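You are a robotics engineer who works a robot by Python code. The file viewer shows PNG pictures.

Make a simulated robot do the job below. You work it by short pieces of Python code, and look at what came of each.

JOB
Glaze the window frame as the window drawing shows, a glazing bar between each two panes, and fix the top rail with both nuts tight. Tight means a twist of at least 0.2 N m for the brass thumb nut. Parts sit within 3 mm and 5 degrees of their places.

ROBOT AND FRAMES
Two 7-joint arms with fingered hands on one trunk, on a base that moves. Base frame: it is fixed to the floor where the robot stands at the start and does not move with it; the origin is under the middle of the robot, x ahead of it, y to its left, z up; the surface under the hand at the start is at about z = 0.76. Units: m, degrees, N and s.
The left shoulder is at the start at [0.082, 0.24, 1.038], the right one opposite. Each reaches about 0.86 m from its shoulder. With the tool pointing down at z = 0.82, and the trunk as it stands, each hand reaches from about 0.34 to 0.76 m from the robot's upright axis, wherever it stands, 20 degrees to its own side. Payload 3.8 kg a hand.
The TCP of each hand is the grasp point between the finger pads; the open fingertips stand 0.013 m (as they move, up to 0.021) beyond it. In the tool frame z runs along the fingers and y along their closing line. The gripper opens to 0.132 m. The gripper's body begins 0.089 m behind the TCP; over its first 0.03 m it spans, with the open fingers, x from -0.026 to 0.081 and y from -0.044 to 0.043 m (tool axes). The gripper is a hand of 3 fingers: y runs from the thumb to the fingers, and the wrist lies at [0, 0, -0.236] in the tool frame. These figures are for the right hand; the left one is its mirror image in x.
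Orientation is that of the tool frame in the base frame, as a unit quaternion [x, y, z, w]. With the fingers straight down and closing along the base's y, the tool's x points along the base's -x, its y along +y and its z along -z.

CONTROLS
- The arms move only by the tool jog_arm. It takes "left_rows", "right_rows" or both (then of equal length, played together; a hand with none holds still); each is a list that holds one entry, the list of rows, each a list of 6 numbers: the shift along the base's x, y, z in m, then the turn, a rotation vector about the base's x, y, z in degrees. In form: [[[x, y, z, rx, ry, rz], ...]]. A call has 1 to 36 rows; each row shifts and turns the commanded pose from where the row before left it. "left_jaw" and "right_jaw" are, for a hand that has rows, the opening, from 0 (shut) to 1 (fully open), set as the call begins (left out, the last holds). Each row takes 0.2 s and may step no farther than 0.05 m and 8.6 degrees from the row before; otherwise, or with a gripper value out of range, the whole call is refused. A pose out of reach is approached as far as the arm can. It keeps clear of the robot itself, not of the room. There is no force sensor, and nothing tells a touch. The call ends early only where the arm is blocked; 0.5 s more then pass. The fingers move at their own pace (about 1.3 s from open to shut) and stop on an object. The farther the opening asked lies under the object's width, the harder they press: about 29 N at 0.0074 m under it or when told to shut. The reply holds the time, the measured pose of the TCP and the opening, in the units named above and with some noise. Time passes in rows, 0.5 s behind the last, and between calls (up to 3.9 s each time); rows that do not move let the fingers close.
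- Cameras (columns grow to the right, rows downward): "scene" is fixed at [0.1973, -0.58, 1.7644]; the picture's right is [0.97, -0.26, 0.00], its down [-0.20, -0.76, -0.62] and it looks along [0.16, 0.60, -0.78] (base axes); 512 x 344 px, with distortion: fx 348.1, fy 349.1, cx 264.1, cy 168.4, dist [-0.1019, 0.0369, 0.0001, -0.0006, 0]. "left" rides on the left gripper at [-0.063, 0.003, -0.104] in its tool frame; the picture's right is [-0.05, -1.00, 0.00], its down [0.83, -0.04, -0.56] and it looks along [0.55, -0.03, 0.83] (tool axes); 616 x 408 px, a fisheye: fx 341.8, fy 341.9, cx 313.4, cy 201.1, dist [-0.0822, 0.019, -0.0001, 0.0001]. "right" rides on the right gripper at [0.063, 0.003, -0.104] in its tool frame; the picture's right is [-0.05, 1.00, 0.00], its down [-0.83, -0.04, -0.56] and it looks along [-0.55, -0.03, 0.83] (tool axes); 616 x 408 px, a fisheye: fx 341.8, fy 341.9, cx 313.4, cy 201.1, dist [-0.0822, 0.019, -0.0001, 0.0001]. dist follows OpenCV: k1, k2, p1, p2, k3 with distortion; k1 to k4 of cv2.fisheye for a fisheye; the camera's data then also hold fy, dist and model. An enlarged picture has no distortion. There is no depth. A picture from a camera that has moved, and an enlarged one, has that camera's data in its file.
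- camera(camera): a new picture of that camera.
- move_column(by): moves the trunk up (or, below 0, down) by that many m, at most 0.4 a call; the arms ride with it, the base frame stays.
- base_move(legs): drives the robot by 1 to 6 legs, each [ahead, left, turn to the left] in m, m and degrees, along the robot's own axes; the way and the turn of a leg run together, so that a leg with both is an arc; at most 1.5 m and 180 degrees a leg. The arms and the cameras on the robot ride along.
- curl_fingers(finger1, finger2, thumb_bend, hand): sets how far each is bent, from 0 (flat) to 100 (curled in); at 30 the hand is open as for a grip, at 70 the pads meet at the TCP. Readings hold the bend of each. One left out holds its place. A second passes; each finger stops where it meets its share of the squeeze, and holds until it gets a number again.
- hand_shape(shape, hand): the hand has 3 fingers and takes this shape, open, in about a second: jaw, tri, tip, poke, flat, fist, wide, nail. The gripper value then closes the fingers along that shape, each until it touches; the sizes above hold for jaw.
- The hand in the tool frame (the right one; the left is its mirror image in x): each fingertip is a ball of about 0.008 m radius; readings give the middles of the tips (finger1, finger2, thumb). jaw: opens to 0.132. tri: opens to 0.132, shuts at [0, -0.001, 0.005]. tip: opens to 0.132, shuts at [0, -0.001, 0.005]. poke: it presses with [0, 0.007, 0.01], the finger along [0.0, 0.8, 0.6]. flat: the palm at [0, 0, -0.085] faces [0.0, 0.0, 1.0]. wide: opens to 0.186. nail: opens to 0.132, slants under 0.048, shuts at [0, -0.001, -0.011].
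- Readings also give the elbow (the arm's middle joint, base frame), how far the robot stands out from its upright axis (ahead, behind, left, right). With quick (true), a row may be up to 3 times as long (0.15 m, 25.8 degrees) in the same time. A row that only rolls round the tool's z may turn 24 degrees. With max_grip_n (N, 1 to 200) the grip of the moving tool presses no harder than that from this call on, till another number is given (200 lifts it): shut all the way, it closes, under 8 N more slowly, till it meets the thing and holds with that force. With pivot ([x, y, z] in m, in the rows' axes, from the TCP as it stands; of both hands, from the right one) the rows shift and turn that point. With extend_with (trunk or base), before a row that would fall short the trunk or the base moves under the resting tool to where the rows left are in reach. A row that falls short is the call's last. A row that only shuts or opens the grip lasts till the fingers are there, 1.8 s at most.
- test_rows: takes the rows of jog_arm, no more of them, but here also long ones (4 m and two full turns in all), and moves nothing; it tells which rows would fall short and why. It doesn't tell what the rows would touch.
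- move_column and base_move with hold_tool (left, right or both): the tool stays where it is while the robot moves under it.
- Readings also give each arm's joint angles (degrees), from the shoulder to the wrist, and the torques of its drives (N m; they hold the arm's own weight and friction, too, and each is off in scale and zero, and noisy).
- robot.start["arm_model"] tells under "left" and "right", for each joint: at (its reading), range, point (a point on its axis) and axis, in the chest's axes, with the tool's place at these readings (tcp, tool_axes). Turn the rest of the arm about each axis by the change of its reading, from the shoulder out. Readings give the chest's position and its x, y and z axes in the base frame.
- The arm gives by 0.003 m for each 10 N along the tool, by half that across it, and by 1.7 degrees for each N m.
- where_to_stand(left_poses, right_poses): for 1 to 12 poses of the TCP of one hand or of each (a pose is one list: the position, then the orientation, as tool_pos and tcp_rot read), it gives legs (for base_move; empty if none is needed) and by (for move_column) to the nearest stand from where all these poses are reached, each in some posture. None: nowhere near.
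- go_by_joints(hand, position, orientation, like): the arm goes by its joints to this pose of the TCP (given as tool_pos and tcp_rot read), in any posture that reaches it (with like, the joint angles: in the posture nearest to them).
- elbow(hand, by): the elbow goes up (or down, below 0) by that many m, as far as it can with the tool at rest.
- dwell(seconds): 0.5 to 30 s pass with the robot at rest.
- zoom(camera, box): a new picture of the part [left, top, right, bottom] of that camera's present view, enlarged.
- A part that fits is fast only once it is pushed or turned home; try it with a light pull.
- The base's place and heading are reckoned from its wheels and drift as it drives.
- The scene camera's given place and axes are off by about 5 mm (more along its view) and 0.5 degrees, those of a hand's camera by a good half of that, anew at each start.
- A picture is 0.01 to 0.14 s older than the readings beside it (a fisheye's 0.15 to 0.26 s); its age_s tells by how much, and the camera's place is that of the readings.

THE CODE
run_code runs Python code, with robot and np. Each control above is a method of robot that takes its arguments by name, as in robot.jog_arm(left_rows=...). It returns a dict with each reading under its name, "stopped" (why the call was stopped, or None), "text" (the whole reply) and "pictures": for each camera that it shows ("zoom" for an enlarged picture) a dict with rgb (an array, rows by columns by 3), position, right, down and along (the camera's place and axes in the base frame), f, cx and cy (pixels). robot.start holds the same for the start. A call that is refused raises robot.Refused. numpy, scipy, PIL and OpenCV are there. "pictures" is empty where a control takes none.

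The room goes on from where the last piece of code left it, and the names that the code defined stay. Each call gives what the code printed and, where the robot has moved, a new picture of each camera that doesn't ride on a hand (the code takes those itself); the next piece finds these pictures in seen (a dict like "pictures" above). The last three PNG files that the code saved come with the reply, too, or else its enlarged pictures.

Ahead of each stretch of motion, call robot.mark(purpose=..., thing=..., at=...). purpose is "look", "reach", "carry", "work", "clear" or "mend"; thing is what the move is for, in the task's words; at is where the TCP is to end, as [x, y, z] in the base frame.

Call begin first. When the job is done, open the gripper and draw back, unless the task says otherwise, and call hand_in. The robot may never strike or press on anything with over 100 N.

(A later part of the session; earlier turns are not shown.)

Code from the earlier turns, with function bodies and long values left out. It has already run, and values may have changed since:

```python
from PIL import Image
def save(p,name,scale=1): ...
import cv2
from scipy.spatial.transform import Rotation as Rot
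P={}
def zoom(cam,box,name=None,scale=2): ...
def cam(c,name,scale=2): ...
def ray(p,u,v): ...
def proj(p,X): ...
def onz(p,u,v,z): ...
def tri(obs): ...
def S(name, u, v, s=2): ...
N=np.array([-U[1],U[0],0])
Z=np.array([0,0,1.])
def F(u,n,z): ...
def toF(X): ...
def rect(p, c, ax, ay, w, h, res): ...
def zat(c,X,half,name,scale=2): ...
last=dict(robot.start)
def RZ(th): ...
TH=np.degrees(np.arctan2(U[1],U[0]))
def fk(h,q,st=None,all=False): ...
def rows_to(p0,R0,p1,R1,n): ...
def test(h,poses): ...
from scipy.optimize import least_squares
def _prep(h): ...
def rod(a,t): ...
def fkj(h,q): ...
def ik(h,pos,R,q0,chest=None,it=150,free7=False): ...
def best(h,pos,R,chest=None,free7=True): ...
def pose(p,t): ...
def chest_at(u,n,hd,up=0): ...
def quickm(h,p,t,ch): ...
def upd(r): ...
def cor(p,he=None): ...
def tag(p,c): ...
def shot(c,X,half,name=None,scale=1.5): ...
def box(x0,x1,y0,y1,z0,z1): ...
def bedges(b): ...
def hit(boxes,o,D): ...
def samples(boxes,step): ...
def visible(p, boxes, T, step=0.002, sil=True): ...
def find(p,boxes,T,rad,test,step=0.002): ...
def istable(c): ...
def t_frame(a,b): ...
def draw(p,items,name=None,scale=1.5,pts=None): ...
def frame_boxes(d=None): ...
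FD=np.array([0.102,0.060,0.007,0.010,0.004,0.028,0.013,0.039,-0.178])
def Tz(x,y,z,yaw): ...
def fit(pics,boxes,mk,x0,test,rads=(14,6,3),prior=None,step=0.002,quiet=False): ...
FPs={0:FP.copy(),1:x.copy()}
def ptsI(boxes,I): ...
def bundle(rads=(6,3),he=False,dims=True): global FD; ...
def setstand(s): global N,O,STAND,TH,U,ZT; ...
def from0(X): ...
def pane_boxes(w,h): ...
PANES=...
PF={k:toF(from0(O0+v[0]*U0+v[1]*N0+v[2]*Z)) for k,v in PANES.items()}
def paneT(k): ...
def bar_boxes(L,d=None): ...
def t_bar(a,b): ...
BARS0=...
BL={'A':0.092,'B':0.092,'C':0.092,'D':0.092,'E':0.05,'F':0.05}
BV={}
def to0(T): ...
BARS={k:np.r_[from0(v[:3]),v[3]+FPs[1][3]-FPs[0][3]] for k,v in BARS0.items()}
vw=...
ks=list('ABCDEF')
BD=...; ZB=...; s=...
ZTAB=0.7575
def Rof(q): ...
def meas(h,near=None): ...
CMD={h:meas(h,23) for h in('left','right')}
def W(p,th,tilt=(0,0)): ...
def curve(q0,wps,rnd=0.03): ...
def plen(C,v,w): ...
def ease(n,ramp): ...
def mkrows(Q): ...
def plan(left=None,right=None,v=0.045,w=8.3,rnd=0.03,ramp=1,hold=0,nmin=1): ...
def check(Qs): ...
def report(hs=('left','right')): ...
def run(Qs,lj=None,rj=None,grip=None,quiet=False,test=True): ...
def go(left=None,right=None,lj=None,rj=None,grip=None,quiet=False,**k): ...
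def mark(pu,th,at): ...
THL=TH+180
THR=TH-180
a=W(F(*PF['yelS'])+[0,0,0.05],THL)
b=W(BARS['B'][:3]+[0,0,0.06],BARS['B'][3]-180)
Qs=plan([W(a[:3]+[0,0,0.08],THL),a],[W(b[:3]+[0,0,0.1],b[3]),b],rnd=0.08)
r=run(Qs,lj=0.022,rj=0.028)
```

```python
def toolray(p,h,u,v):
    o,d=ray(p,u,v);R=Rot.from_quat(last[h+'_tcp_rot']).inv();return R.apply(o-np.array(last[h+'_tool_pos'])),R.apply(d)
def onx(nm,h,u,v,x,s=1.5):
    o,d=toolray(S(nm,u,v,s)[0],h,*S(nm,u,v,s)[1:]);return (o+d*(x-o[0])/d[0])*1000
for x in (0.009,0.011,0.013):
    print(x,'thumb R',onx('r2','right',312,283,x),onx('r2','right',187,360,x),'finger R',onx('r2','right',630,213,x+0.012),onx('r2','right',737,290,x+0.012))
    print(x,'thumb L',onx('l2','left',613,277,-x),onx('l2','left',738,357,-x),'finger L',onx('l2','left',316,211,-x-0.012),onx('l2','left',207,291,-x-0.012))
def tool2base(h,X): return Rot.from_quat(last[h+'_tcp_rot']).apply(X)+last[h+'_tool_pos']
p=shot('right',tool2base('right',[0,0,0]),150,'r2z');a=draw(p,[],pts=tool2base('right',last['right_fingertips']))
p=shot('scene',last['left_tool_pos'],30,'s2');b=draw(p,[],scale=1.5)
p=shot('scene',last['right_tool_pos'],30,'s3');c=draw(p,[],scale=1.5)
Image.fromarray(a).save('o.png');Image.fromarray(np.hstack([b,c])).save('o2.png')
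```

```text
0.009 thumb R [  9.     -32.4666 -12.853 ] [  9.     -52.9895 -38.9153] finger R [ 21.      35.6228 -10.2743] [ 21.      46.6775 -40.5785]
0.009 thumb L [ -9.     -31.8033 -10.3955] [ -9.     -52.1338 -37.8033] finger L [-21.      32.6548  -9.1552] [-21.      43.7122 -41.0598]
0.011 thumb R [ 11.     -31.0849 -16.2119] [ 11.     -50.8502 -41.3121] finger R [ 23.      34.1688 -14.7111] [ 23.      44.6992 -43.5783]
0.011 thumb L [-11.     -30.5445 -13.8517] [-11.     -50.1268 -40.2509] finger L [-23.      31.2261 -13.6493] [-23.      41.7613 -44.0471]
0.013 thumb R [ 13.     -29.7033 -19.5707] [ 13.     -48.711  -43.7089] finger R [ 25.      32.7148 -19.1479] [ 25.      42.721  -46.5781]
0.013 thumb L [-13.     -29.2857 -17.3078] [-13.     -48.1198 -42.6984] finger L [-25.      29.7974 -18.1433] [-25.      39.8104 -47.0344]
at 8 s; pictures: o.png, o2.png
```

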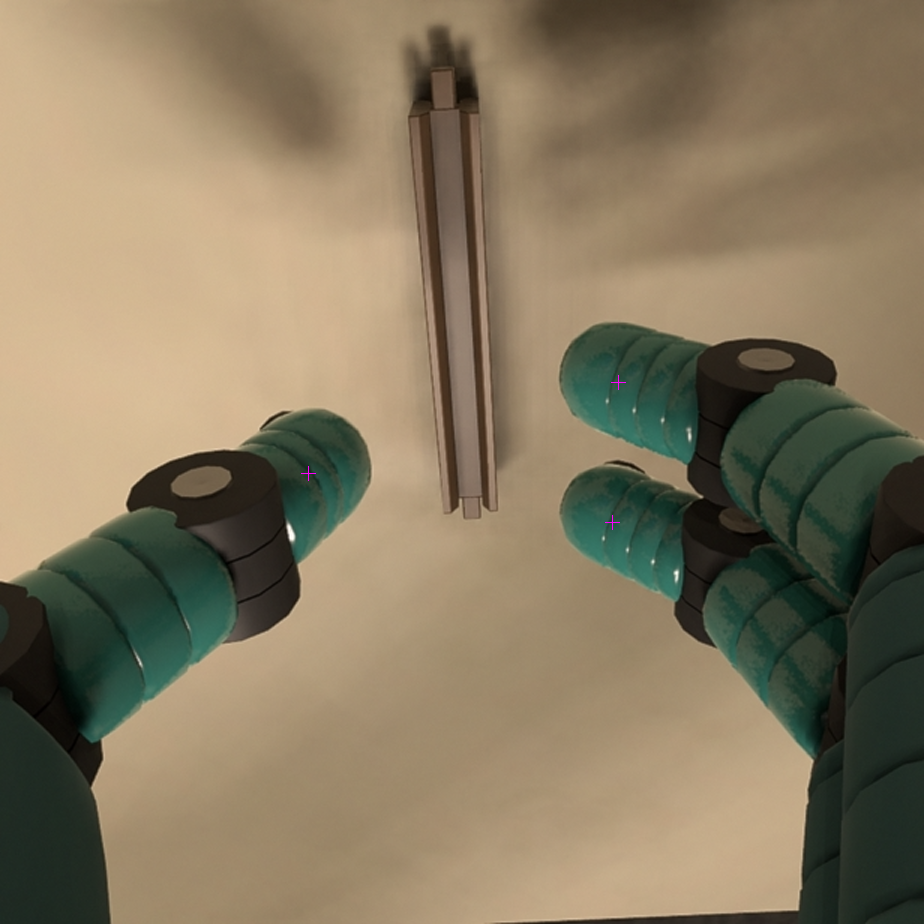

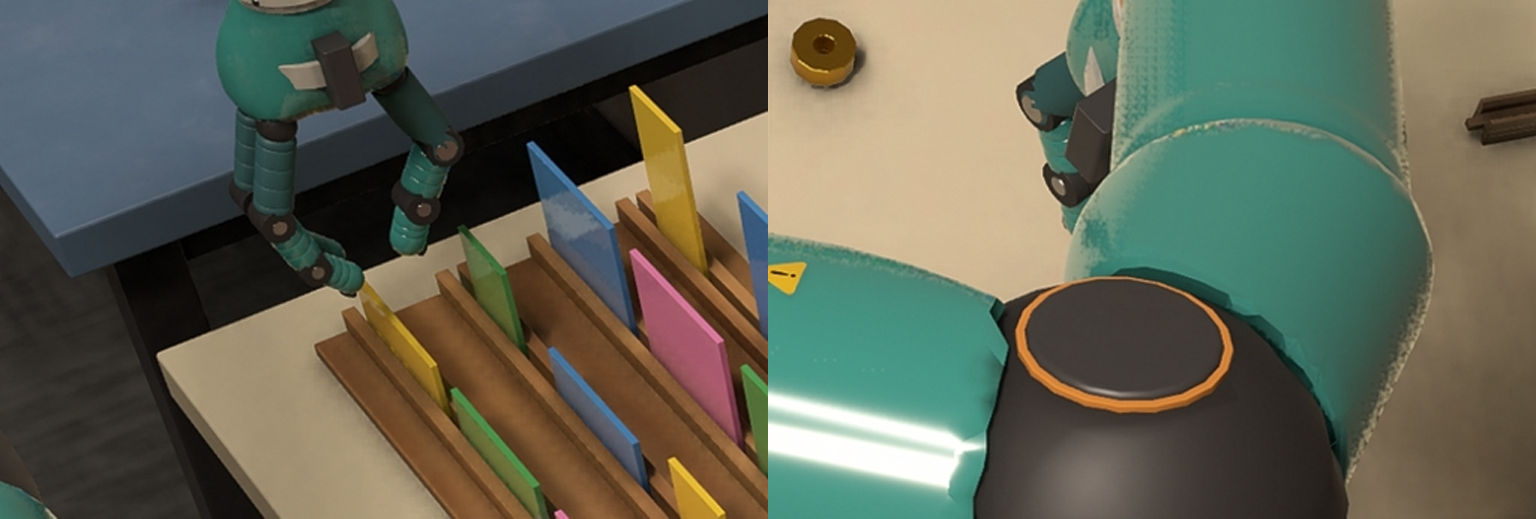

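```python
CAMT={'left':np.array([-0.063,0.003,-0.104]),'right':np.array([0.063,0.003,-0.104])}
r=robot.camera(camera='right');print(r.keys(),r['text']);pp=r['pictures']['right']
print(pp['position'],tool2base('right',CAMT['right']),P['r2']['position'])
pp=robot.camera(camera='left')['pictures']['left'];print(pp['position'],tool2base('left',CAMT['left']))
def fitbar(k,show=None,half=90):
    p=shot('right',BARS[k][:3],half);b=BARS[k]
    x=fit([p],bar_boxes(BL[k]),lambda x:Tz(x[0],x[1],ZB,x[2]),b[[0,1,3]],t_bar,rads=(30,12,4),step=0.001)
    n=np.array([x[0],x[1],ZB,x[2]]);print(k,n,'moved',(n-b)*[1e3,1e3,1e3,1]);BARS[k]=n
    return draw(p,[(bar_boxes(BL[k]),Tz(*n),(0,255,0))],show,1),p
a,pB=fitbar('B')
p=shot('left',F(*PF['yelS']),110,'l2z')
b=draw(p,[(pane_boxes(*PANES[k][3:]),paneT(k),(255,255,255)) for k in PANES],None,1)
Image.fromarray(np.hstack([a,b])).resize((1848,924)).save('o.png')
```

```text
dict_keys(['stopped', 'text', 'taken', 'pictures']) taken
[ 0.6023 -0.1045  0.9302] [ 0.6014 -0.1027  0.9303] [ 0.6023 -0.1045  0.9302]
[0.0393 0.7913 0.9582] [0.0389 0.7908 0.9579]
n [99] med px 0.15
B [ 0.5431 -0.1229  0.7637 20.5328] moved [-1.7506 -0.4307  0.      0.0959]
at 8 s; pictures: o.png
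```

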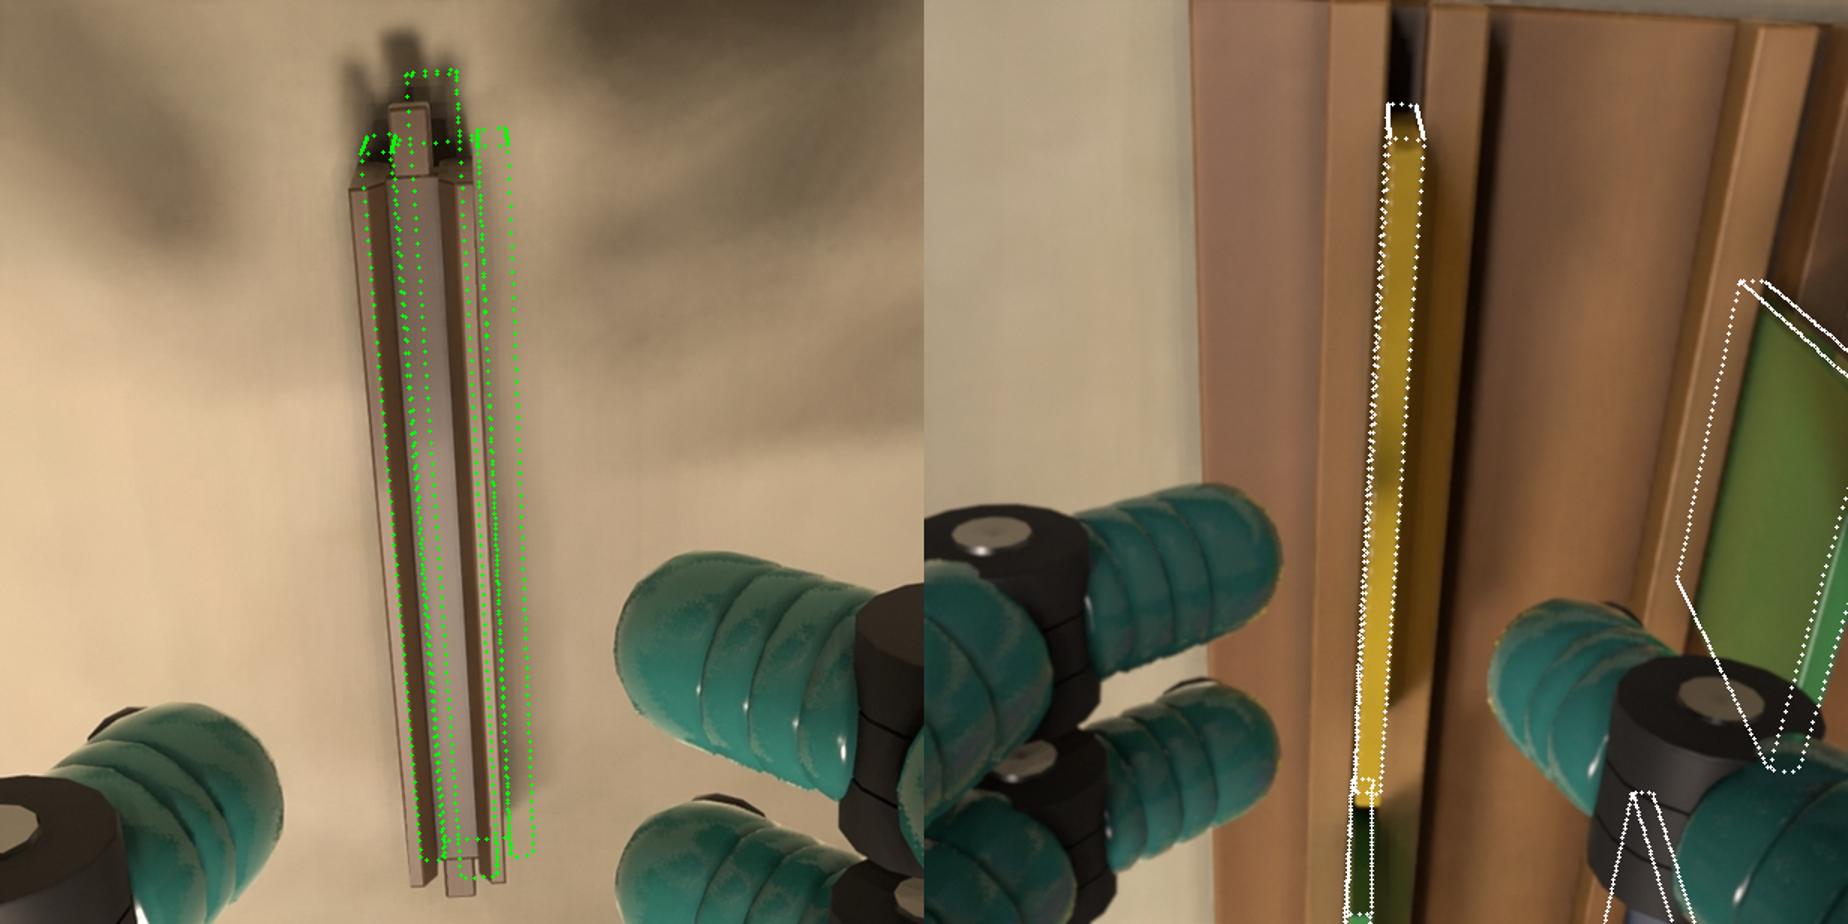

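```python
def C(p,u,v,s=1.5): return (cor(p),(u+0.5)/s-0.5,(v+0.5)/s-0.5)
a=onz(*C(pB,409,103),0.766);b=onz(*C(pB,461,896),0.766);print('tenon',(a+b)/2,np.linalg.norm(a-b),np.degrees(np.arctan2(*(a-b)[[1,0]])))
c=[onz(*C(pB,*uv),0.7705) for uv in [(349,189),(473,183),(505,882),(412,886)]];print('top',np.mean(c,0),[np.linalg.norm(c[i]-c[i-1]) for i in range(4)])
print('tenon w',np.linalg.norm(onz(*C(pB,389,105),0.766)-onz(*C(pB,430,102),0.766)))
p=P['l2z'];a=onz(*C(p,1408-924,150),0.8035);b=onz(*C(p,1367-924,806),0.8035);print('pane',toF((a+b)/2),np.linalg.norm(a-b),PF['yelS'])
print('pane t',np.linalg.norm(onz(*C(p,1392-924,152),0.8035)-onz(*C(p,1425-924,152),0.8035)))
# range of joint 7 with the fingers at the back, for the middle column
for k in ('blueS','greenW','blueW'):
    out=[]
    for q0 in ([46,113,-51,86,-65,65,-190],[20,90,-10,86,-70,65,-190],[80,100,-80,86,-65,65,-190],[100,110,-100,86,-40,65,-190]):
        q,e,m,el=ik('left',F(*PF[k]),RZ(TH),q0,it=10,free7=True);out.append((np.round(q).astype(int),round(e,4),np.round(toF(el),2)))
    print(k);[print('  ',*o) for o in out]
```

```text
tenon [ 0.5401 -0.1215  0.766 ] 0.09310856431556368 20.37952908084767
top [ 0.5392 -0.1218  0.7705] [np.float64(0.08155008954455609), np.float64(0.01206856023622673), np.float64(0.08149080004679912), np.float64(0.011844940262183141)]
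tenon w 0.003997831519057183
pane [-0.3689 -0.07    0.8035] 0.0933364285854739 [-0.3707 -0.0703  0.8035]
pane t 0.003808085266981492
blueS
   [  51   98  -45   97  -84   71 -166] 0.0 [-0.29 -0.3   1.14]
   [  36   92  -24   96  -90   78 -166] 0.0 [-0.3 -0.3  1.1]
   [  81  101  -82   98  -80   64 -167] 0.0 [-0.29 -0.28  1.17]
   [  99  101 -102   98  -78   61 -168] 0.0 [-0.28 -0.28  1.18]
greenW
   [  63   82  -40  101  -94   89 -148] 0.0 [-0.27 -0.23  1.08]
   [  59   79  -32  101  -97   93 -149] 0.0 [-0.27 -0.23  1.06]
   [  91   89  -78  102  -84   75 -148] 0.0 [-0.26 -0.22  1.15]
   [ 106   90  -97  102  -81   69 -149] 0.0 [-0.26 -0.21  1.18]
blueW
   [  62   86  -41   59  -89   86 -193] 0.0 [-0.28 -0.24  1.1 ]
   [  57   83  -30   59  -95   90 -193] 0.0 [-0.28 -0.24  1.08]
   [  85   91  -80   60  -72   75 -194] 0.0 [-0.27 -0.23  1.14]
   [  98   91 -101   60  -64   71 -196] 0.0 [-0.27 -0.23  1.16]
at 8 s; pictures: none, as the robot has not moved
```

```python
MS={'left':[],'right':[]}
def addms(h,p,pos,quat):
    R=Rot.from_quat(quat).inv();Cm=np.array([p['right'],p['down'],p['along']]).T
    MS[h].append((R.apply(p['position']-np.array(pos)),R*Rot.from_matrix(Cm)))
addms('left',P['l0'],robot.start['left_tool_pos'],robot.start['left_tcp_rot']);addms('right',P['r0'],robot.start['right_tool_pos'],robot.start['right_tcp_rot'])
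addms('left',P['l1'],[0.103,0.4316,1.2132],[-0.203,0.979,-0.001,-0.002]);addms('right',P['r1'],[0.2273,0.1623,1.2562],[-0.202,0.979,0.0,-0.001])
for h,k in(('left','l2'),('right','r2')): addms(h,P[k],last[h+'_tool_pos'],last[h+'_tcp_rot'])
for h in MS:
    for t,R in MS[h]: print(h,t*1000,R.as_matrix().T.ravel())
print(last['left_tcp_rot'],type(last['left_tcp_rot']))
```

```text
left [ -63.0065    3.174  -104.7   ] [-0.0499 -0.9988 -0.0001  0.831  -0.0415 -0.5548  0.5541 -0.0278  0.832 ]
left [ -62.7833    3.4363 -102.4764] [-0.0512 -0.9987  0.0003  0.8312 -0.0428 -0.5544  0.5537 -0.0282  0.8323]
left [ -63.3479    2.4034 -104.3127] [-0.0527 -0.9986  0.0015  0.8305 -0.0447 -0.5553  0.5546 -0.028   0.8317]
right [  60.8       2.4092 -104.5954] [-0.0524  0.9986  0.0013 -0.8303 -0.0429 -0.5556 -0.5548 -0.0302  0.8314]
right [  63.5392    3.9283 -104.4741] [-0.0533  0.9986  0.0005 -0.8303 -0.0441 -0.5556 -0.5548 -0.03    0.8314]
right [  63.177     4.9598 -103.8401] [-0.0518  0.9987  0.0019 -0.8298 -0.042  -0.5565 -0.5556 -0.0304  0.8309]
[0.826, -0.564, -0.003, -0.001] <class 'list'>
at 8 s; pictures: none, as the robot has not moved
```

```python
MR={h:Rot.concatenate([R for t,R in MS[h]]).mean() for h in MS}
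def ptool(p):
    h=p['cam'];R=Rot.from_matrix(np.array([p['right'],p['down'],p['along']]).T)*MR[h].inv()
    return p['position']-R.apply(CAMT[h]),R
def tips_overlay(p,tips,scale=1.5,rad=0.008):
    t,R=ptool(p);q=cor(p);im=cv2.resize(p['rgb'],None,fx=scale,fy=scale,interpolation=cv2.INTER_CUBIC)
    for c in tips:
        X=t+R.apply(c);d=X-q['position'];d/=np.linalg.norm(d);e1=np.cross(d,[1,0,0]);e1/=np.linalg.norm(e1);e2=np.cross(d,e1)
        an=np.linspace(0,2*np.pi,60)[:,None]
        for u,v in (proj(q,X+rad*(np.cos(an)*e1+np.sin(an)*e2))+0.5)*scale-0.5: cv2.circle(im,(int(round(u)),int(round(v))),1,(255,0,255),-1)
    return im
a=tips_overlay(shot('right',last['right_tool_pos'],70),[[0.012,0.022,0.005],[-0.012,0.022,0.005],[0,-0.0228,0.004]])
b=tips_overlay(shot('left',last['left_tool_pos'],70),[[0.012,0.0191,0.005],[-0.012,0.0191,0.005],[0,-0.0199,0.004]])
Image.fromarray(np.hstack([a,b])).save('o.png')
```

```text
at 8 s; pictures: o.png
```

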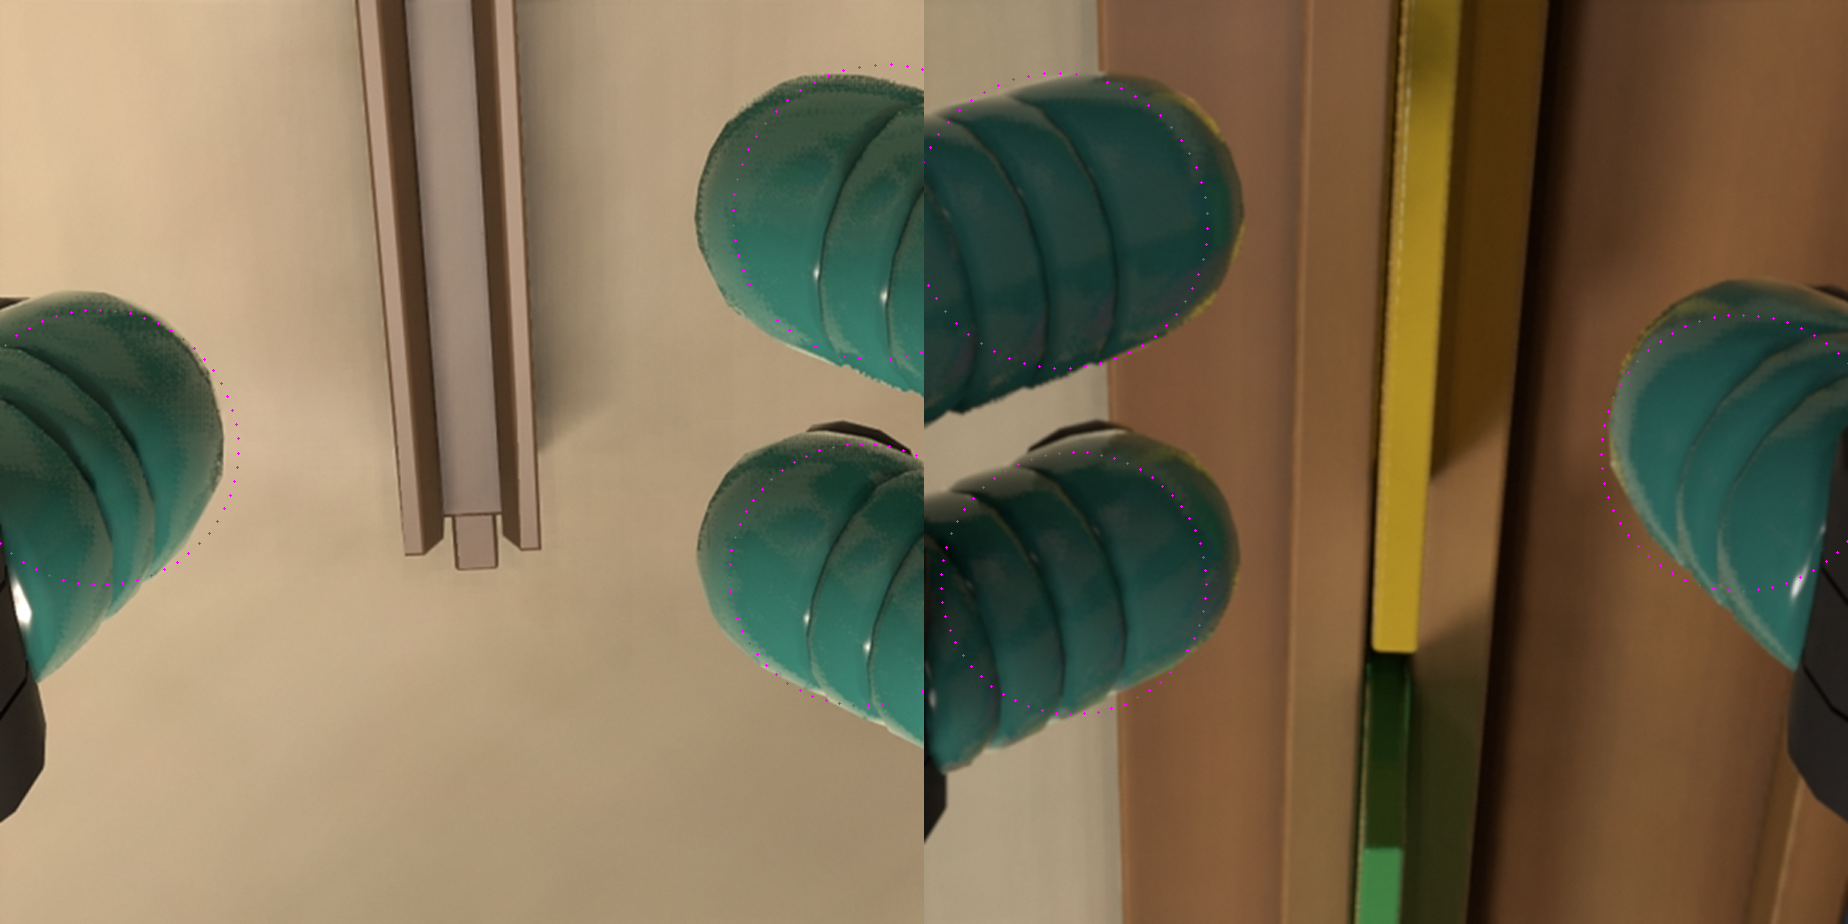

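```python
def qof(pos,R,near):
    zt=-R.as_matrix()[:,2];ax=np.cross(Z,zt);s=np.linalg.norm(ax);tv=ax/s*np.arcsin(s) if s>1e-9 else np.zeros(3)
    M=(Rot.from_rotvec(-tv)*R).as_matrix();th=np.degrees(np.arctan2(-M[1,0],-M[0,0]))
    return np.r_[pos,near+(th-near+180)%360-180,np.degrees(tv[:2])]
def raw(h): return tag(robot.camera(camera=h)['pictures'][h],h)
def now(h): return qof(*ptool(raw(h)),CMD[h][3])
def sync(*hs):
    for h in hs: CMD[h]=now(h)
def report(hs=('left','right')):
    for h in hs:
        m=now(h);print(h,'F',np.round(toF(m[:3])*1000,1),'err',np.round((m-CMD[h])*[1e3,1e3,1e3,1,1,1],1),'open',last[h+'_opening'],'q',np.round(last[h+'_joint angles']).astype(int),'elb',np.round(toF(last[h+'_elbow']),2))
def shut(*hs,grip=10):
    r=upd(robot.jog_arm(**{h+'_rows':[[[0,0,0,0,0,0]]] for h in hs},**{h+'_jaw':0 for h in hs},max_grip_n=grip));report(hs)
    for h in hs: print(last[h+'_fingertips'])
sync('left','right')
BARS['B']=np.array([0.5398,-0.1216,ZB,20.4]);PF['yelS']=np.array([-0.3689,-0.0700,0.8035])
a=W(F(*PF['yelS'])-0.0035*Z-0.001*N,THL);b=W([0.5398,-0.1216,0.7715],20.4-180);b[:3]+=Rof(b).apply([0,0.001,0])
mark('reach','short yellow pane and a long glazing bar',a)
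go([W(a[:3]+0.025*Z,a[3]),a],[W(b[:3]+0.025*Z,b[3]),b],lj=0.015,rj=0.024,v=0.02,rnd=0.01)
a=shot('left',CMD['left'][:3],130);b=shot('right',CMD['right'][:3],130)
Image.fromarray(np.hstack([a['rgb'],b['rgb']])).save('o.png')
```

```text
left F [-366.8  -70.3  800.1] err [ 1.5 -1.7  0.1 -0.   0.3 -0.3] open 0.014 q [ 43 107 -52  85 -68  60 -10] elb [-0.29 -0.32  1.18]
right F [596.4  57.2 785.1] err [-0.7  4.1 13.6  0.2  1.4 -0.2] open 0.0244 q [ 105   84 -104  104  -84   59  -48] elb [ 0.75 -0.16  1.17]
at 11 s; pictures: scene, o.png
```

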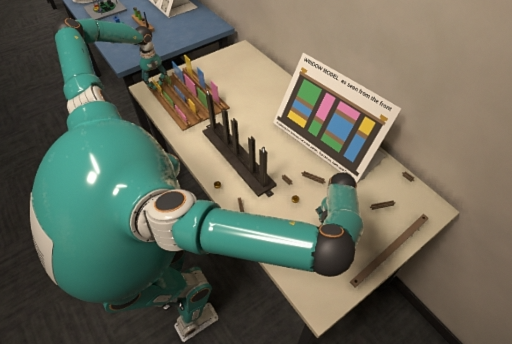

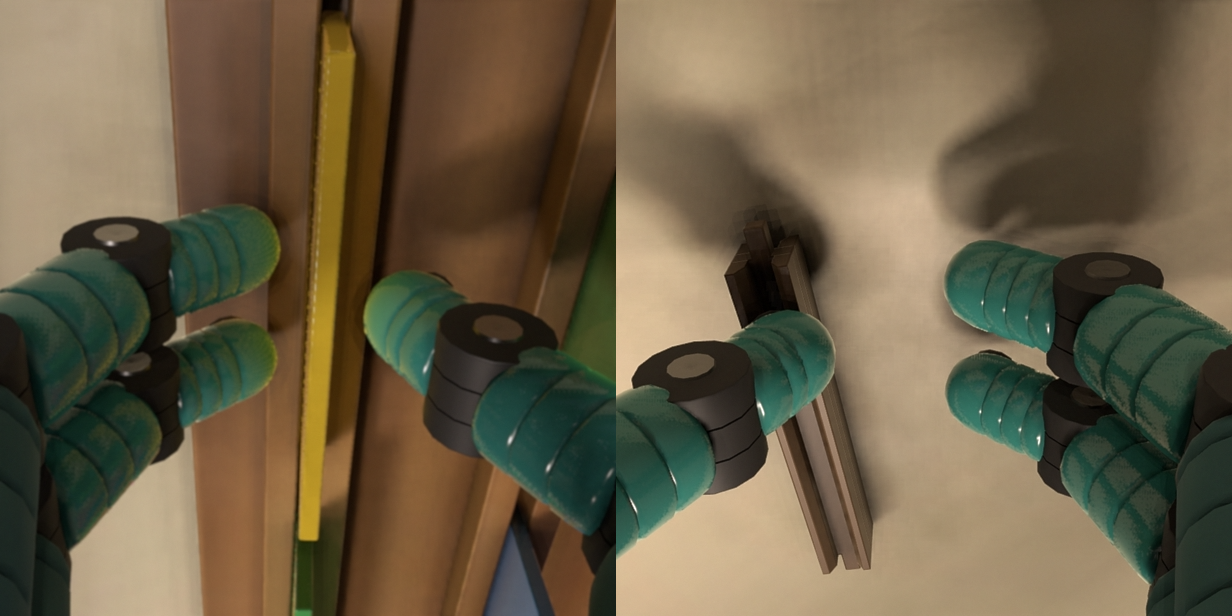

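```python
print(last['text']);print(CMD)
pb=b
for zz in (0.766,0.7705): print(onz(*C(pb,757-616,226,1),zz),onz(*C(pb,850-616,566,1),zz))
cam('right','r3',1.5)
p=shot('scene',[0.54,-0.12,0.77],30);Image.fromarray(p['rgb']).resize((1024,692)).save('o.png')
```

```text
time: 10.6
left_tool_pos: [0.0672, 0.7315, 0.8004]
left_tcp_rot: [0.826, -0.564, 0.003, -0.002]
left_opening: 0.014
left_shape: jaw
left_bend: [65.0, 65.0, 66.0]
left_fingertips: [[-0.0127, 0.0158, 0.0064], [0.012, 0.016, 0.0056], [0.0001, -0.0173, 0.0035]]
left_joint angles: [43.2, 107.4, -52.4, 85.3, -68.5, 60.0, -10.4]
left_joint torques: [7.02, 11.29, 4.86, -2.62, -0.02, -0.14, -0.11]
left_elbow: [-0.1403, 0.5699, 1.1759]
right_tool_pos: [0.5389, -0.1161, 0.7856]
right_tcp_rot: [0.984, 0.178, 0.003, -0.013]
right_opening: 0.0244
right_shape: jaw
right_bend: [63.0, 63.0, 63.0]
right_fingertips: [[0.012, 0.0197, 0.0053], [-0.0116, 0.0197, 0.0047], [0.0003, -0.0181, 0.0016]]
right_joint angles: [105.4, 83.9, -104.5, 103.5, -83.8, 58.8, -48.0]
right_joint torques: [0.15, 0.29, -2.59, -2.77, -1.11, -0.39, 0.04]
right_elbow: [0.3964, -0.3408, 1.1696]
left joints allow a turn about the tool's z of: [160.0, -180.0]
right joints allow a turn about the tool's z of: [220.0, -120.0]
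trunk travel left (down, up): [-0.41, 0.072]
robot x, y, heading: [-0.0363, 0.0125, 23.2]
stands out: [0.566, 0.28, 0.705, 0.574]
chest position: [-0.0136, 0.0259, 1.1091]
chest axes: [[0.848, 0.3653, -0.384], [-0.3961, 0.9182, -0.0012], [0.3521, 0.1531, 0.9233]]
{'left': array([  0.0662,   0.7326,   0.8   , 111.5137,   0.    ,   0.    ]), 'right': array([   0.5401,   -0.1225,    0.7715, -159.6   ,    0.    ,    0.    ])}
[ 0.549  -0.0887  0.766 ] [ 0.4659 -0.1303  0.766 ]
[ 0.5508 -0.0891  0.7705] [ 0.4707 -0.1293  0.7705]
at 11 s; pictures: r3.png, o.png
```

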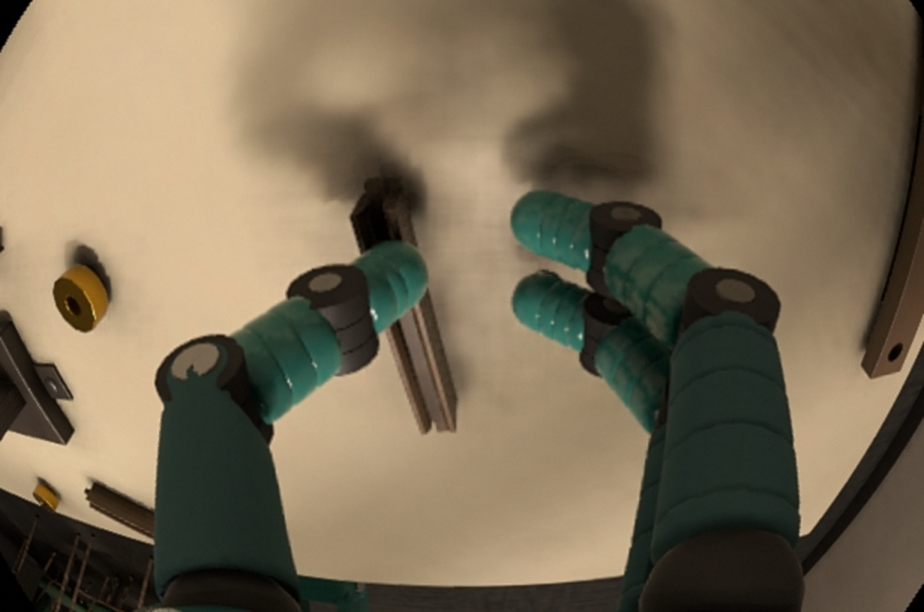

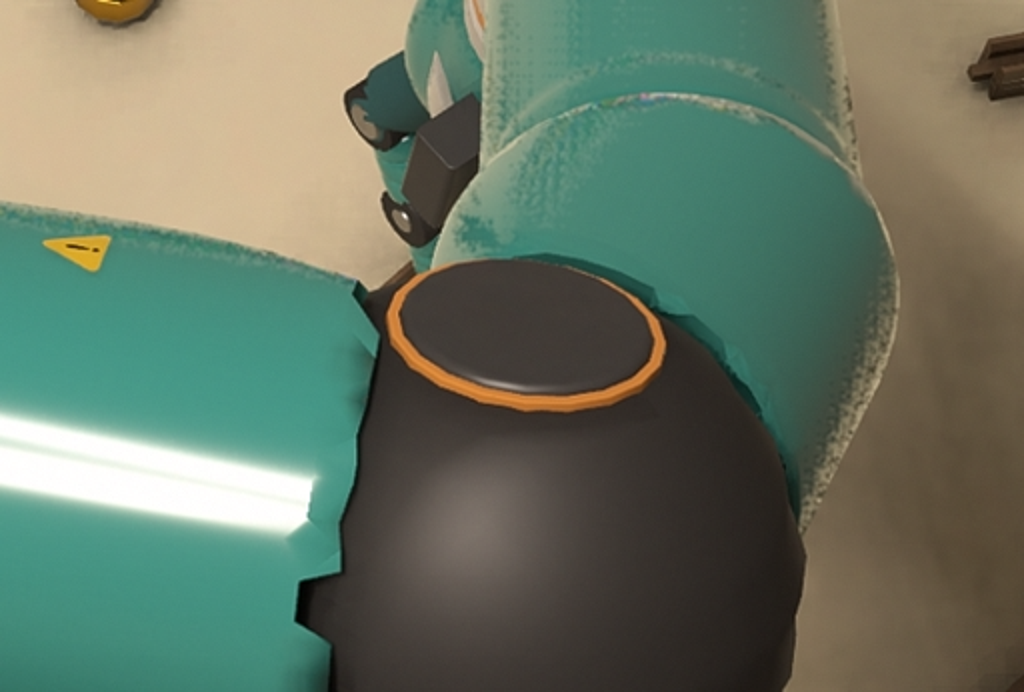

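```python
print('nut',from0([0.4791,0.0147,0.7755]),onz(*S('r2',110,258,1.5),0.7755),onz(*S('r3',73,306,1.5),0.7755))
print('rail hole',from0(onz(*S('f3',233,206),0.77)),onz(*S('r2',834,289,1.5),0.77),onz(*S('r3',895,352,1.5),0.77))
print('bar r2',onz(*S('r2',451,62,1.5),0.766),onz(*S('r2',467,302,1.5),0.766))
print('bar r3',onz(*S('r3',373,184,1.5),0.766),onz(*S('r3',438,430,1.5),0.766))
p=shot('right',[0.54,-0.09,0.77],70);Image.fromarray(p['rgb']).resize((924,924),Image.LANCZOS).save('o.png')
```

```text
nut [0.4797 0.0207 0.7755] [0.4788 0.019  0.7755] [0.4779 0.02   0.7755]
rail hole [ 0.5649 -0.2998  0.77  ] [ 0.5586 -0.3     0.77  ] [ 0.5569 -0.3035  0.77  ]
bar r2 [ 0.5827 -0.105   0.766 ] [ 0.497  -0.1371  0.766 ]
bar r3 [ 0.548  -0.0881  0.766 ] [ 0.4653 -0.1288  0.766 ]
at 11 s; pictures: o.png
```

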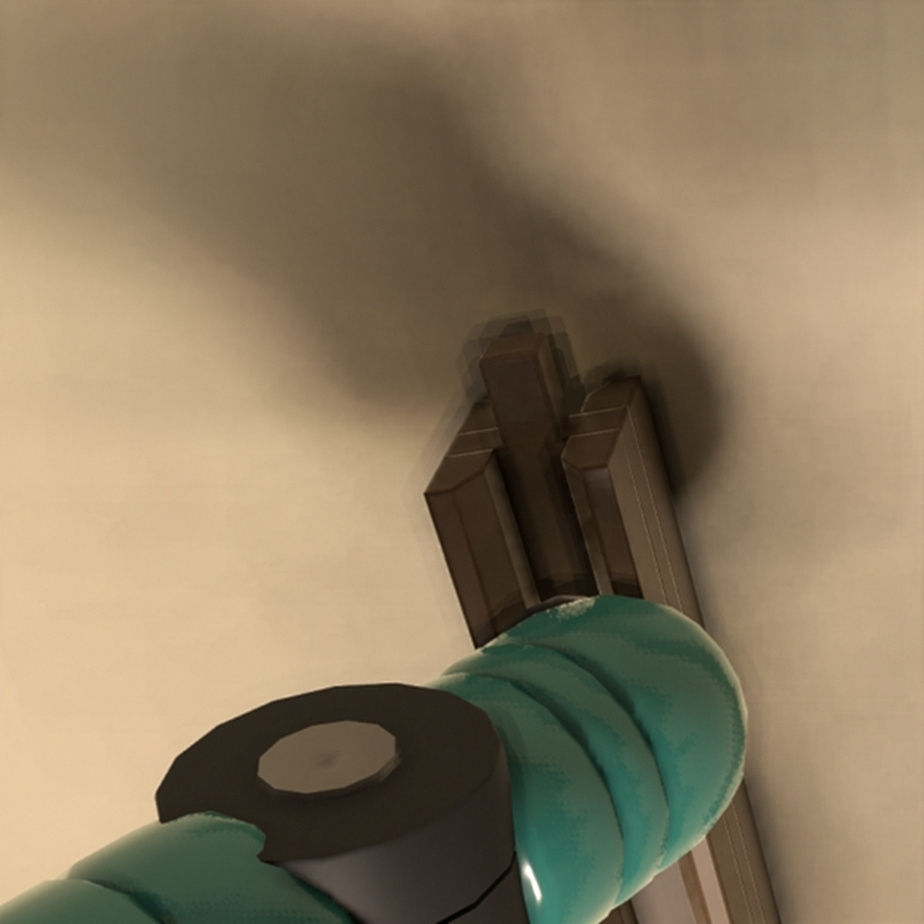

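```python
bt=onz(*C(p,637,378),ZTAB)
def vert(p,u,v,xy,s=1.5):
    o,d=ray(*C(p,u,v,s));t=((np.array(xy[:2])-o[:2])@d[:2])/(d[:2]@d[:2]);return o+t*d
print(bt,[vert(p,*uv,bt) for uv in [(626,407),(617,429),(608,469)]])
print(np.linalg.norm(onz(*C(p,425,494),0.773)-onz(*C(p,608,469),0.773)))
n1=onz(*C(p,510,362),0.767);n2=onz(*S('r3',438,430,1.5),0.767);print(n1,n2,np.linalg.norm(n1-n2))
c=(n1+n2)/2;ang=np.degrees(np.arctan2(*(n1-n2)[[1,0]]));print(c,ang)
BARS['B']=np.array([c[0],c[1],ZB,ang])
b=W([c[0],c[1],0.805],ang-180)
mark('mend','long glazing bar',b)
go([CMD['left']+0],[CMD['right']+[0,0,0.03,0,0,0],b],lj=0,rj=0.028,grip=10,v=0.02,rnd=0.01)
a=shot('left',CMD['left'][:3],130);b=shot('right',BARS['B'][:3],130);P['t1']=a;P['t2']=b
Image.fromarray(np.hstack([a['rgb'],b['rgb']])).resize((1848,924),Image.LANCZOS).save('o.png')
```

```text
[ 0.5462 -0.0959  0.7575] [array([ 0.5462, -0.096 ,  0.763 ]), array([ 0.5462, -0.0959,  0.767 ]), array([ 0.5462, -0.0963,  0.7734])]
0.012061354581605394
[ 0.5485 -0.0883  0.767 ] [ 0.4664 -0.1286  0.767 ] 0.09145300835713889
[ 0.5075 -0.1084  0.767 ] 26.121829824676173
left F [-365.4  -69.1  801.6] err [ 3.  -2.5  1.6 -0.1  0.1 -0.3] open 0.0001 q [ 43 108 -52  85 -68  60 -10] elb [-0.29 -0.33  1.18]
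right F [574.   32.6 804.1] err [ 0.8  1.9 -0.9 -0.   0.2 -0.2] open 0.0289 q [ 108   86 -103  112  -87   62  -46] elb [ 0.76 -0.17  1.18]
at 13 s; pictures: scene, o.png
```

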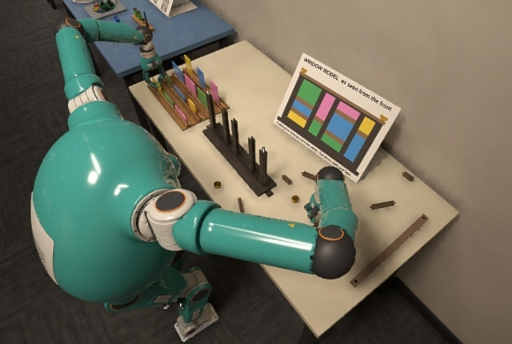

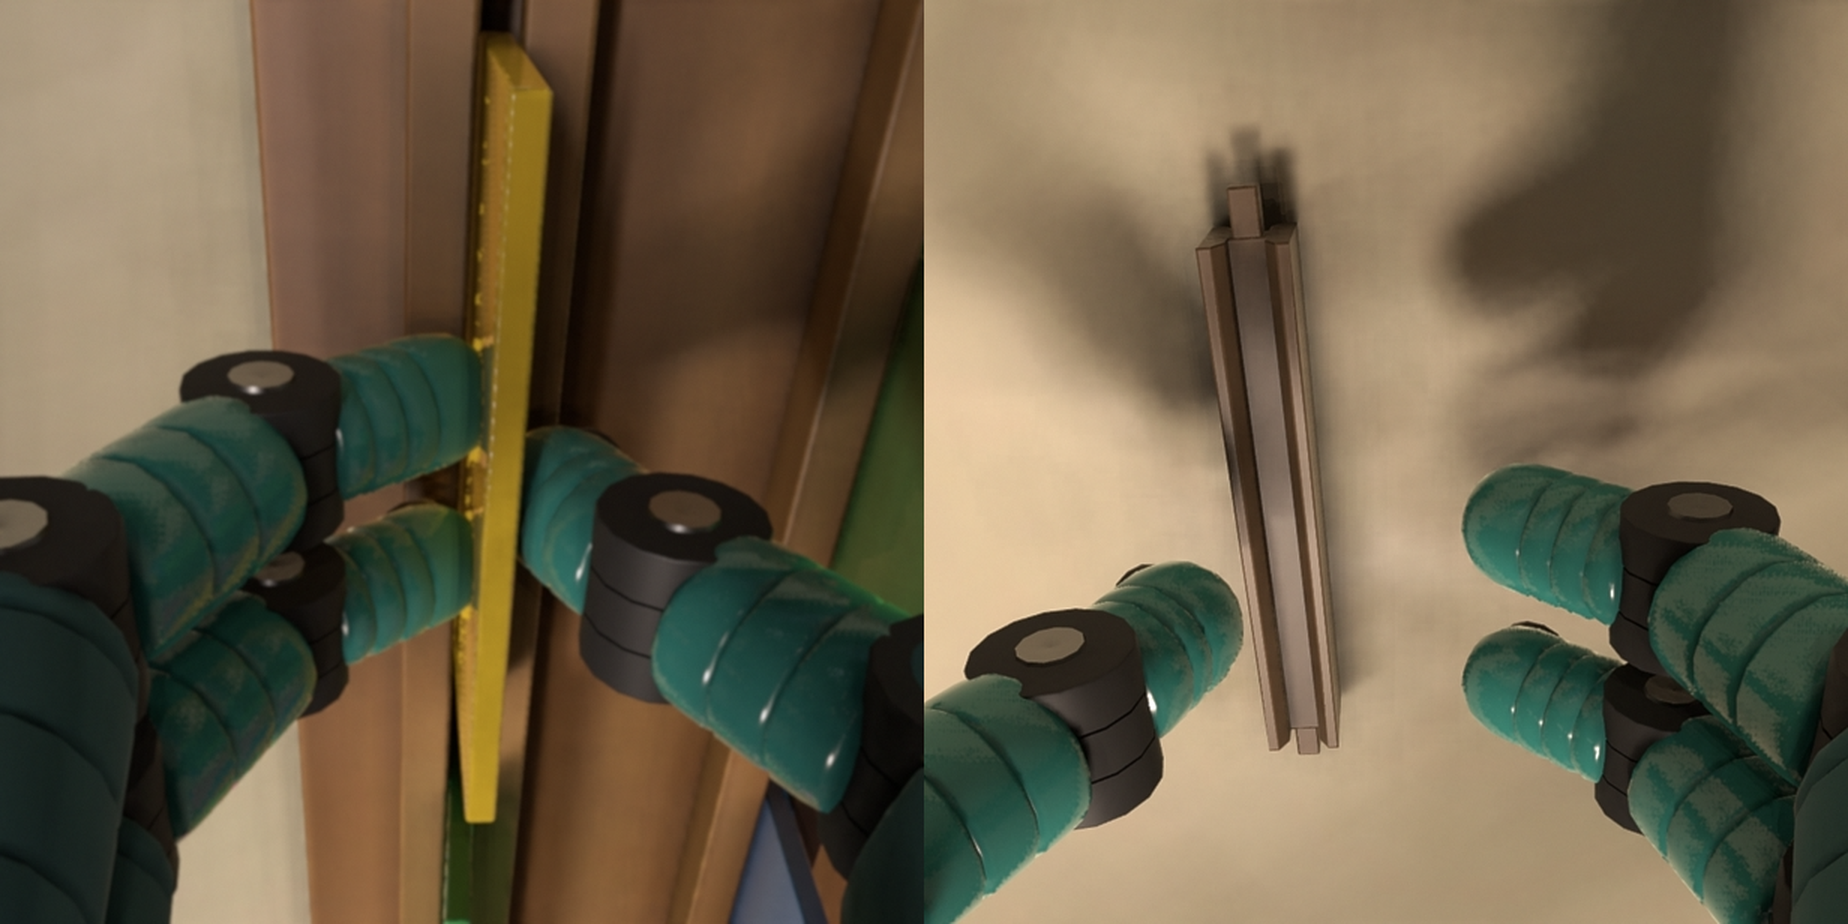

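```python
ZB=0.7655;BD=np.array([0.006,0.008,0.002,0.002,0.006,0.0]);BL={'A':0.093,'B':0.093,'C':0.093,'D':0.093,'E':0.0507,'F':0.0507}
for k in BARS: BARS[k][2]=ZB
def bar_boxes(L,d=None):
    hw,hh,wh,tw,tl,dl=BD;a=L/2-tl
    return [box(-a,a,-hw,-0.0042,-hh,hh),box(-a,a,0.0042,hw,-hh,hh),box(-a,a,-0.0042,0.0042,-wh,wh),box(-a-tl,a+tl,-tw,tw,-wh,wh)]
def oncmd(p):
    h=p['cam'];t,R=ptool(p);q=dict(p);q['position']=p['position']-t+CMD[h][:3];return q
_shot=shot
def shot(c,X,half,name=None):
    p=_shot(c,X,half)
    if c in CMD: p=oncmd(p)
    if name: P[name]=p
    return p
ERR={'left':[np.array([1.5,-1.7,0.1])/1e3,np.array([3,-2.5,1.6])/1e3,np.array([1,-1.1,.4])/1e3],'right':[np.array([.8,1.9,-.9])/1e3]}
def report(hs=('left','right')):
    for h in hs:
        m=now(h);e=(m[:3]+np.array(last[h+'_tool_pos']))/2-CMD[h][:3]
        if np.abs(e).max()<0.005: ERR[h].append(e)
        print(h,'cmd F',np.round(toF(CMD[h][:3])*1000,1),'err',np.round(np.r_[e*1e3,(m-CMD[h])[3:]],1),'open',last[h+'_opening'],'q',np.round(last[h+'_joint angles']).astype(int),'elb',np.round(toF(last[h+'_elbow']),2))
def barclick(k,p,n,f,s=1.5):
    a=onz(*C(p,*n,s),ZB+0.002);b=onz(*C(p,*f,s),ZB+0.002);c=(a+b)/2;ang=np.degrees(np.arctan2(*(a-b)[[1,0]]))
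    new=np.array([c[0],c[1],ZB,BARS[k][3]+(ang-BARS[k][3]+90)%180-90]);print(k,new,'len',np.linalg.norm(a-b),'moved',(new-BARS[k])*[1e3,1e3,1e3,1]);BARS[k]=new
def barpose(k,near,dz=0):
    th=near+(BARS[k][3]-near+90)%180-90;b=W([*BARS[k][:2],0.7725+dz],th);b[:3]+=Rof(b).apply([0,0.001,0]);return b
barclick('B',oncmd(P['t2']),(1241-924,188),(1309-924,753))
b=barpose('B',CMD['right'][3])
mark('reach','long glazing bar',b)
go(right=[b+[0,0,0.022,0,0,0],b],v=0.015,rnd=0.006)
p=shot('right',CMD['right'][:3],130);draw(p,[(bar_boxes(BL['B']),Tz(*BARS['B']),(0,255,0))],'o',1.2);
```

```text
B [ 0.5018 -0.0958  0.7655 26.5629] len 0.09295210342153584 moved [-5.6878 12.5919  0.      0.4411]
right cmd F [562.6  30.6 772.5] err [ 1.3  1.4  1.4 -0.   0.2 -0.2] open 0.0298 q [ 104   82 -104  111  -90   59  -43] elb [ 0.75 -0.15  1.16]
at 14 s; pictures: scene, o.png
```

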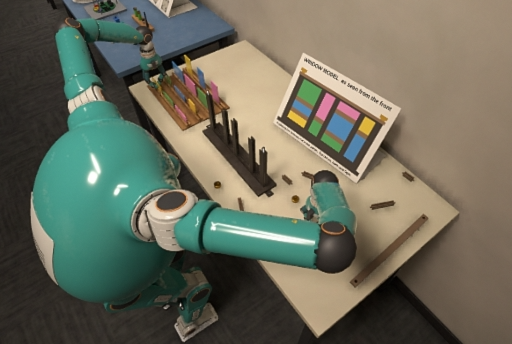

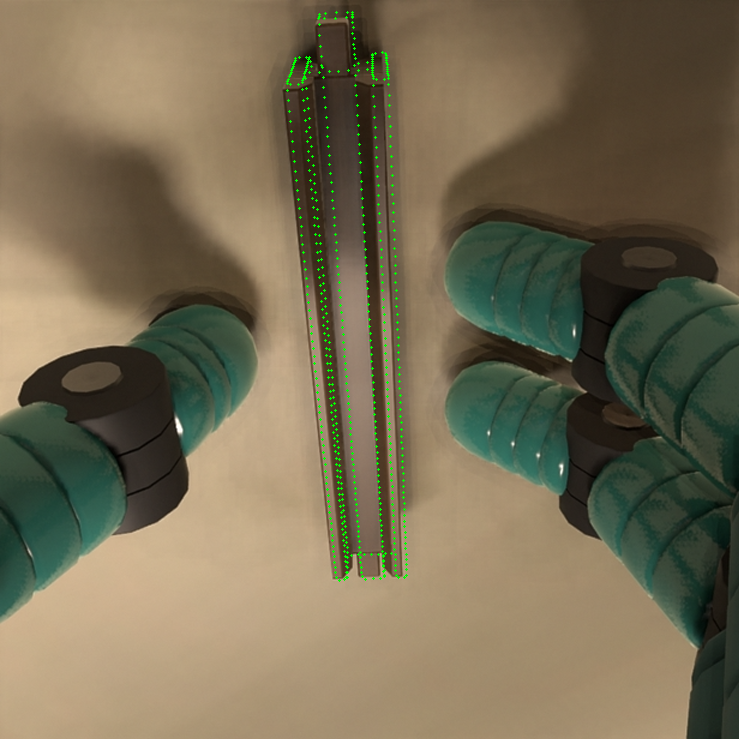

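```python
shut('right',grip=12)
def rebias():
    for h in ERR:
        if len(ERR[h])>=3:
            m=np.mean(ERR[h][-12:],0);CMD[h][:3]+=m;ERR[h]=[e-m for e in ERR[h]];print(h,'rebias',m*1000)
rebias()
w_,n_=FD[:2];BAY={1:0.0055+w_/2,2:0.0055+w_+n_/2,3:0.0055+1.5*w_+n_,4:0.0055+2*w_+1.5*n_};print(BAY)
up=lambda q,d:q+[0,0,d,0,0,0]
L=CMD['left'];R_=CMD['right']
a=W(F(BAY[1],-0.001,0.996),THL);b=W(F(0.42,-0.02,1.0),THR)
mark('carry','short yellow pane to bay 1; glazing bar to the frame',a)
go([up(L,0.07),W(F(-0.10,-0.03,1.03),THL),W(F(BAY[1],-0.001,1.03),THL),a],[up(R_,0.08),W(F(0.47,0,0.98),THR+15),b],rnd=0.04,ramp=2)
p=shot('left',tool2base('left',[0,0,0.03]),130,'t1');q=shot('right',CMD['right'][:3],130,'t2')
a=draw(p,[(frame_boxes(),Tz(*FPs[1]),(0,255,0))],None,1.5)
Image.fromarray(np.hstack([a,draw(q,[],None,1.5)])).save('o.png')
```

```text
right cmd F [562.6  30.6 772.5] err [ 1.2  3.2  1.2  0.1  0.4 -0.2] open 0.0207 q [ 104   82 -104  111  -90   59  -43] elb [ 0.75 -0.15  1.16]
[[0.0128, 0.0168, 0.0046], [-0.0116, 0.0169, 0.0041], [0.0001, -0.0185, 0.0046]]
left rebias [ 1.8333 -1.7667  0.7   ]
right rebias [1.0998 2.1595 0.5422]
{1: np.float64(0.056760813231623054), 2: np.float64(0.13814777425323574), 3: np.float64(0.2195347352748484), 4: np.float64(0.3009216962964611)}
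left cmd F [ 56.8  -1.  996. ] err [-0.4  0.5 -0.6 -0.  -0.1 -0.3] open 0.0001 q [102  72 -56 116 -77 101  68] elb [-0.2  -0.14  1.17]
right cmd F [ 420.  -20. 1000.] err [-1.4 -0.2 -0.8  0.1 -0.1  0.2] open 0.0094 q [135  76 -96 122 -66  81  72] elb [ 0.69 -0.14  1.27]
at 19 s; pictures: scene, o.png
```

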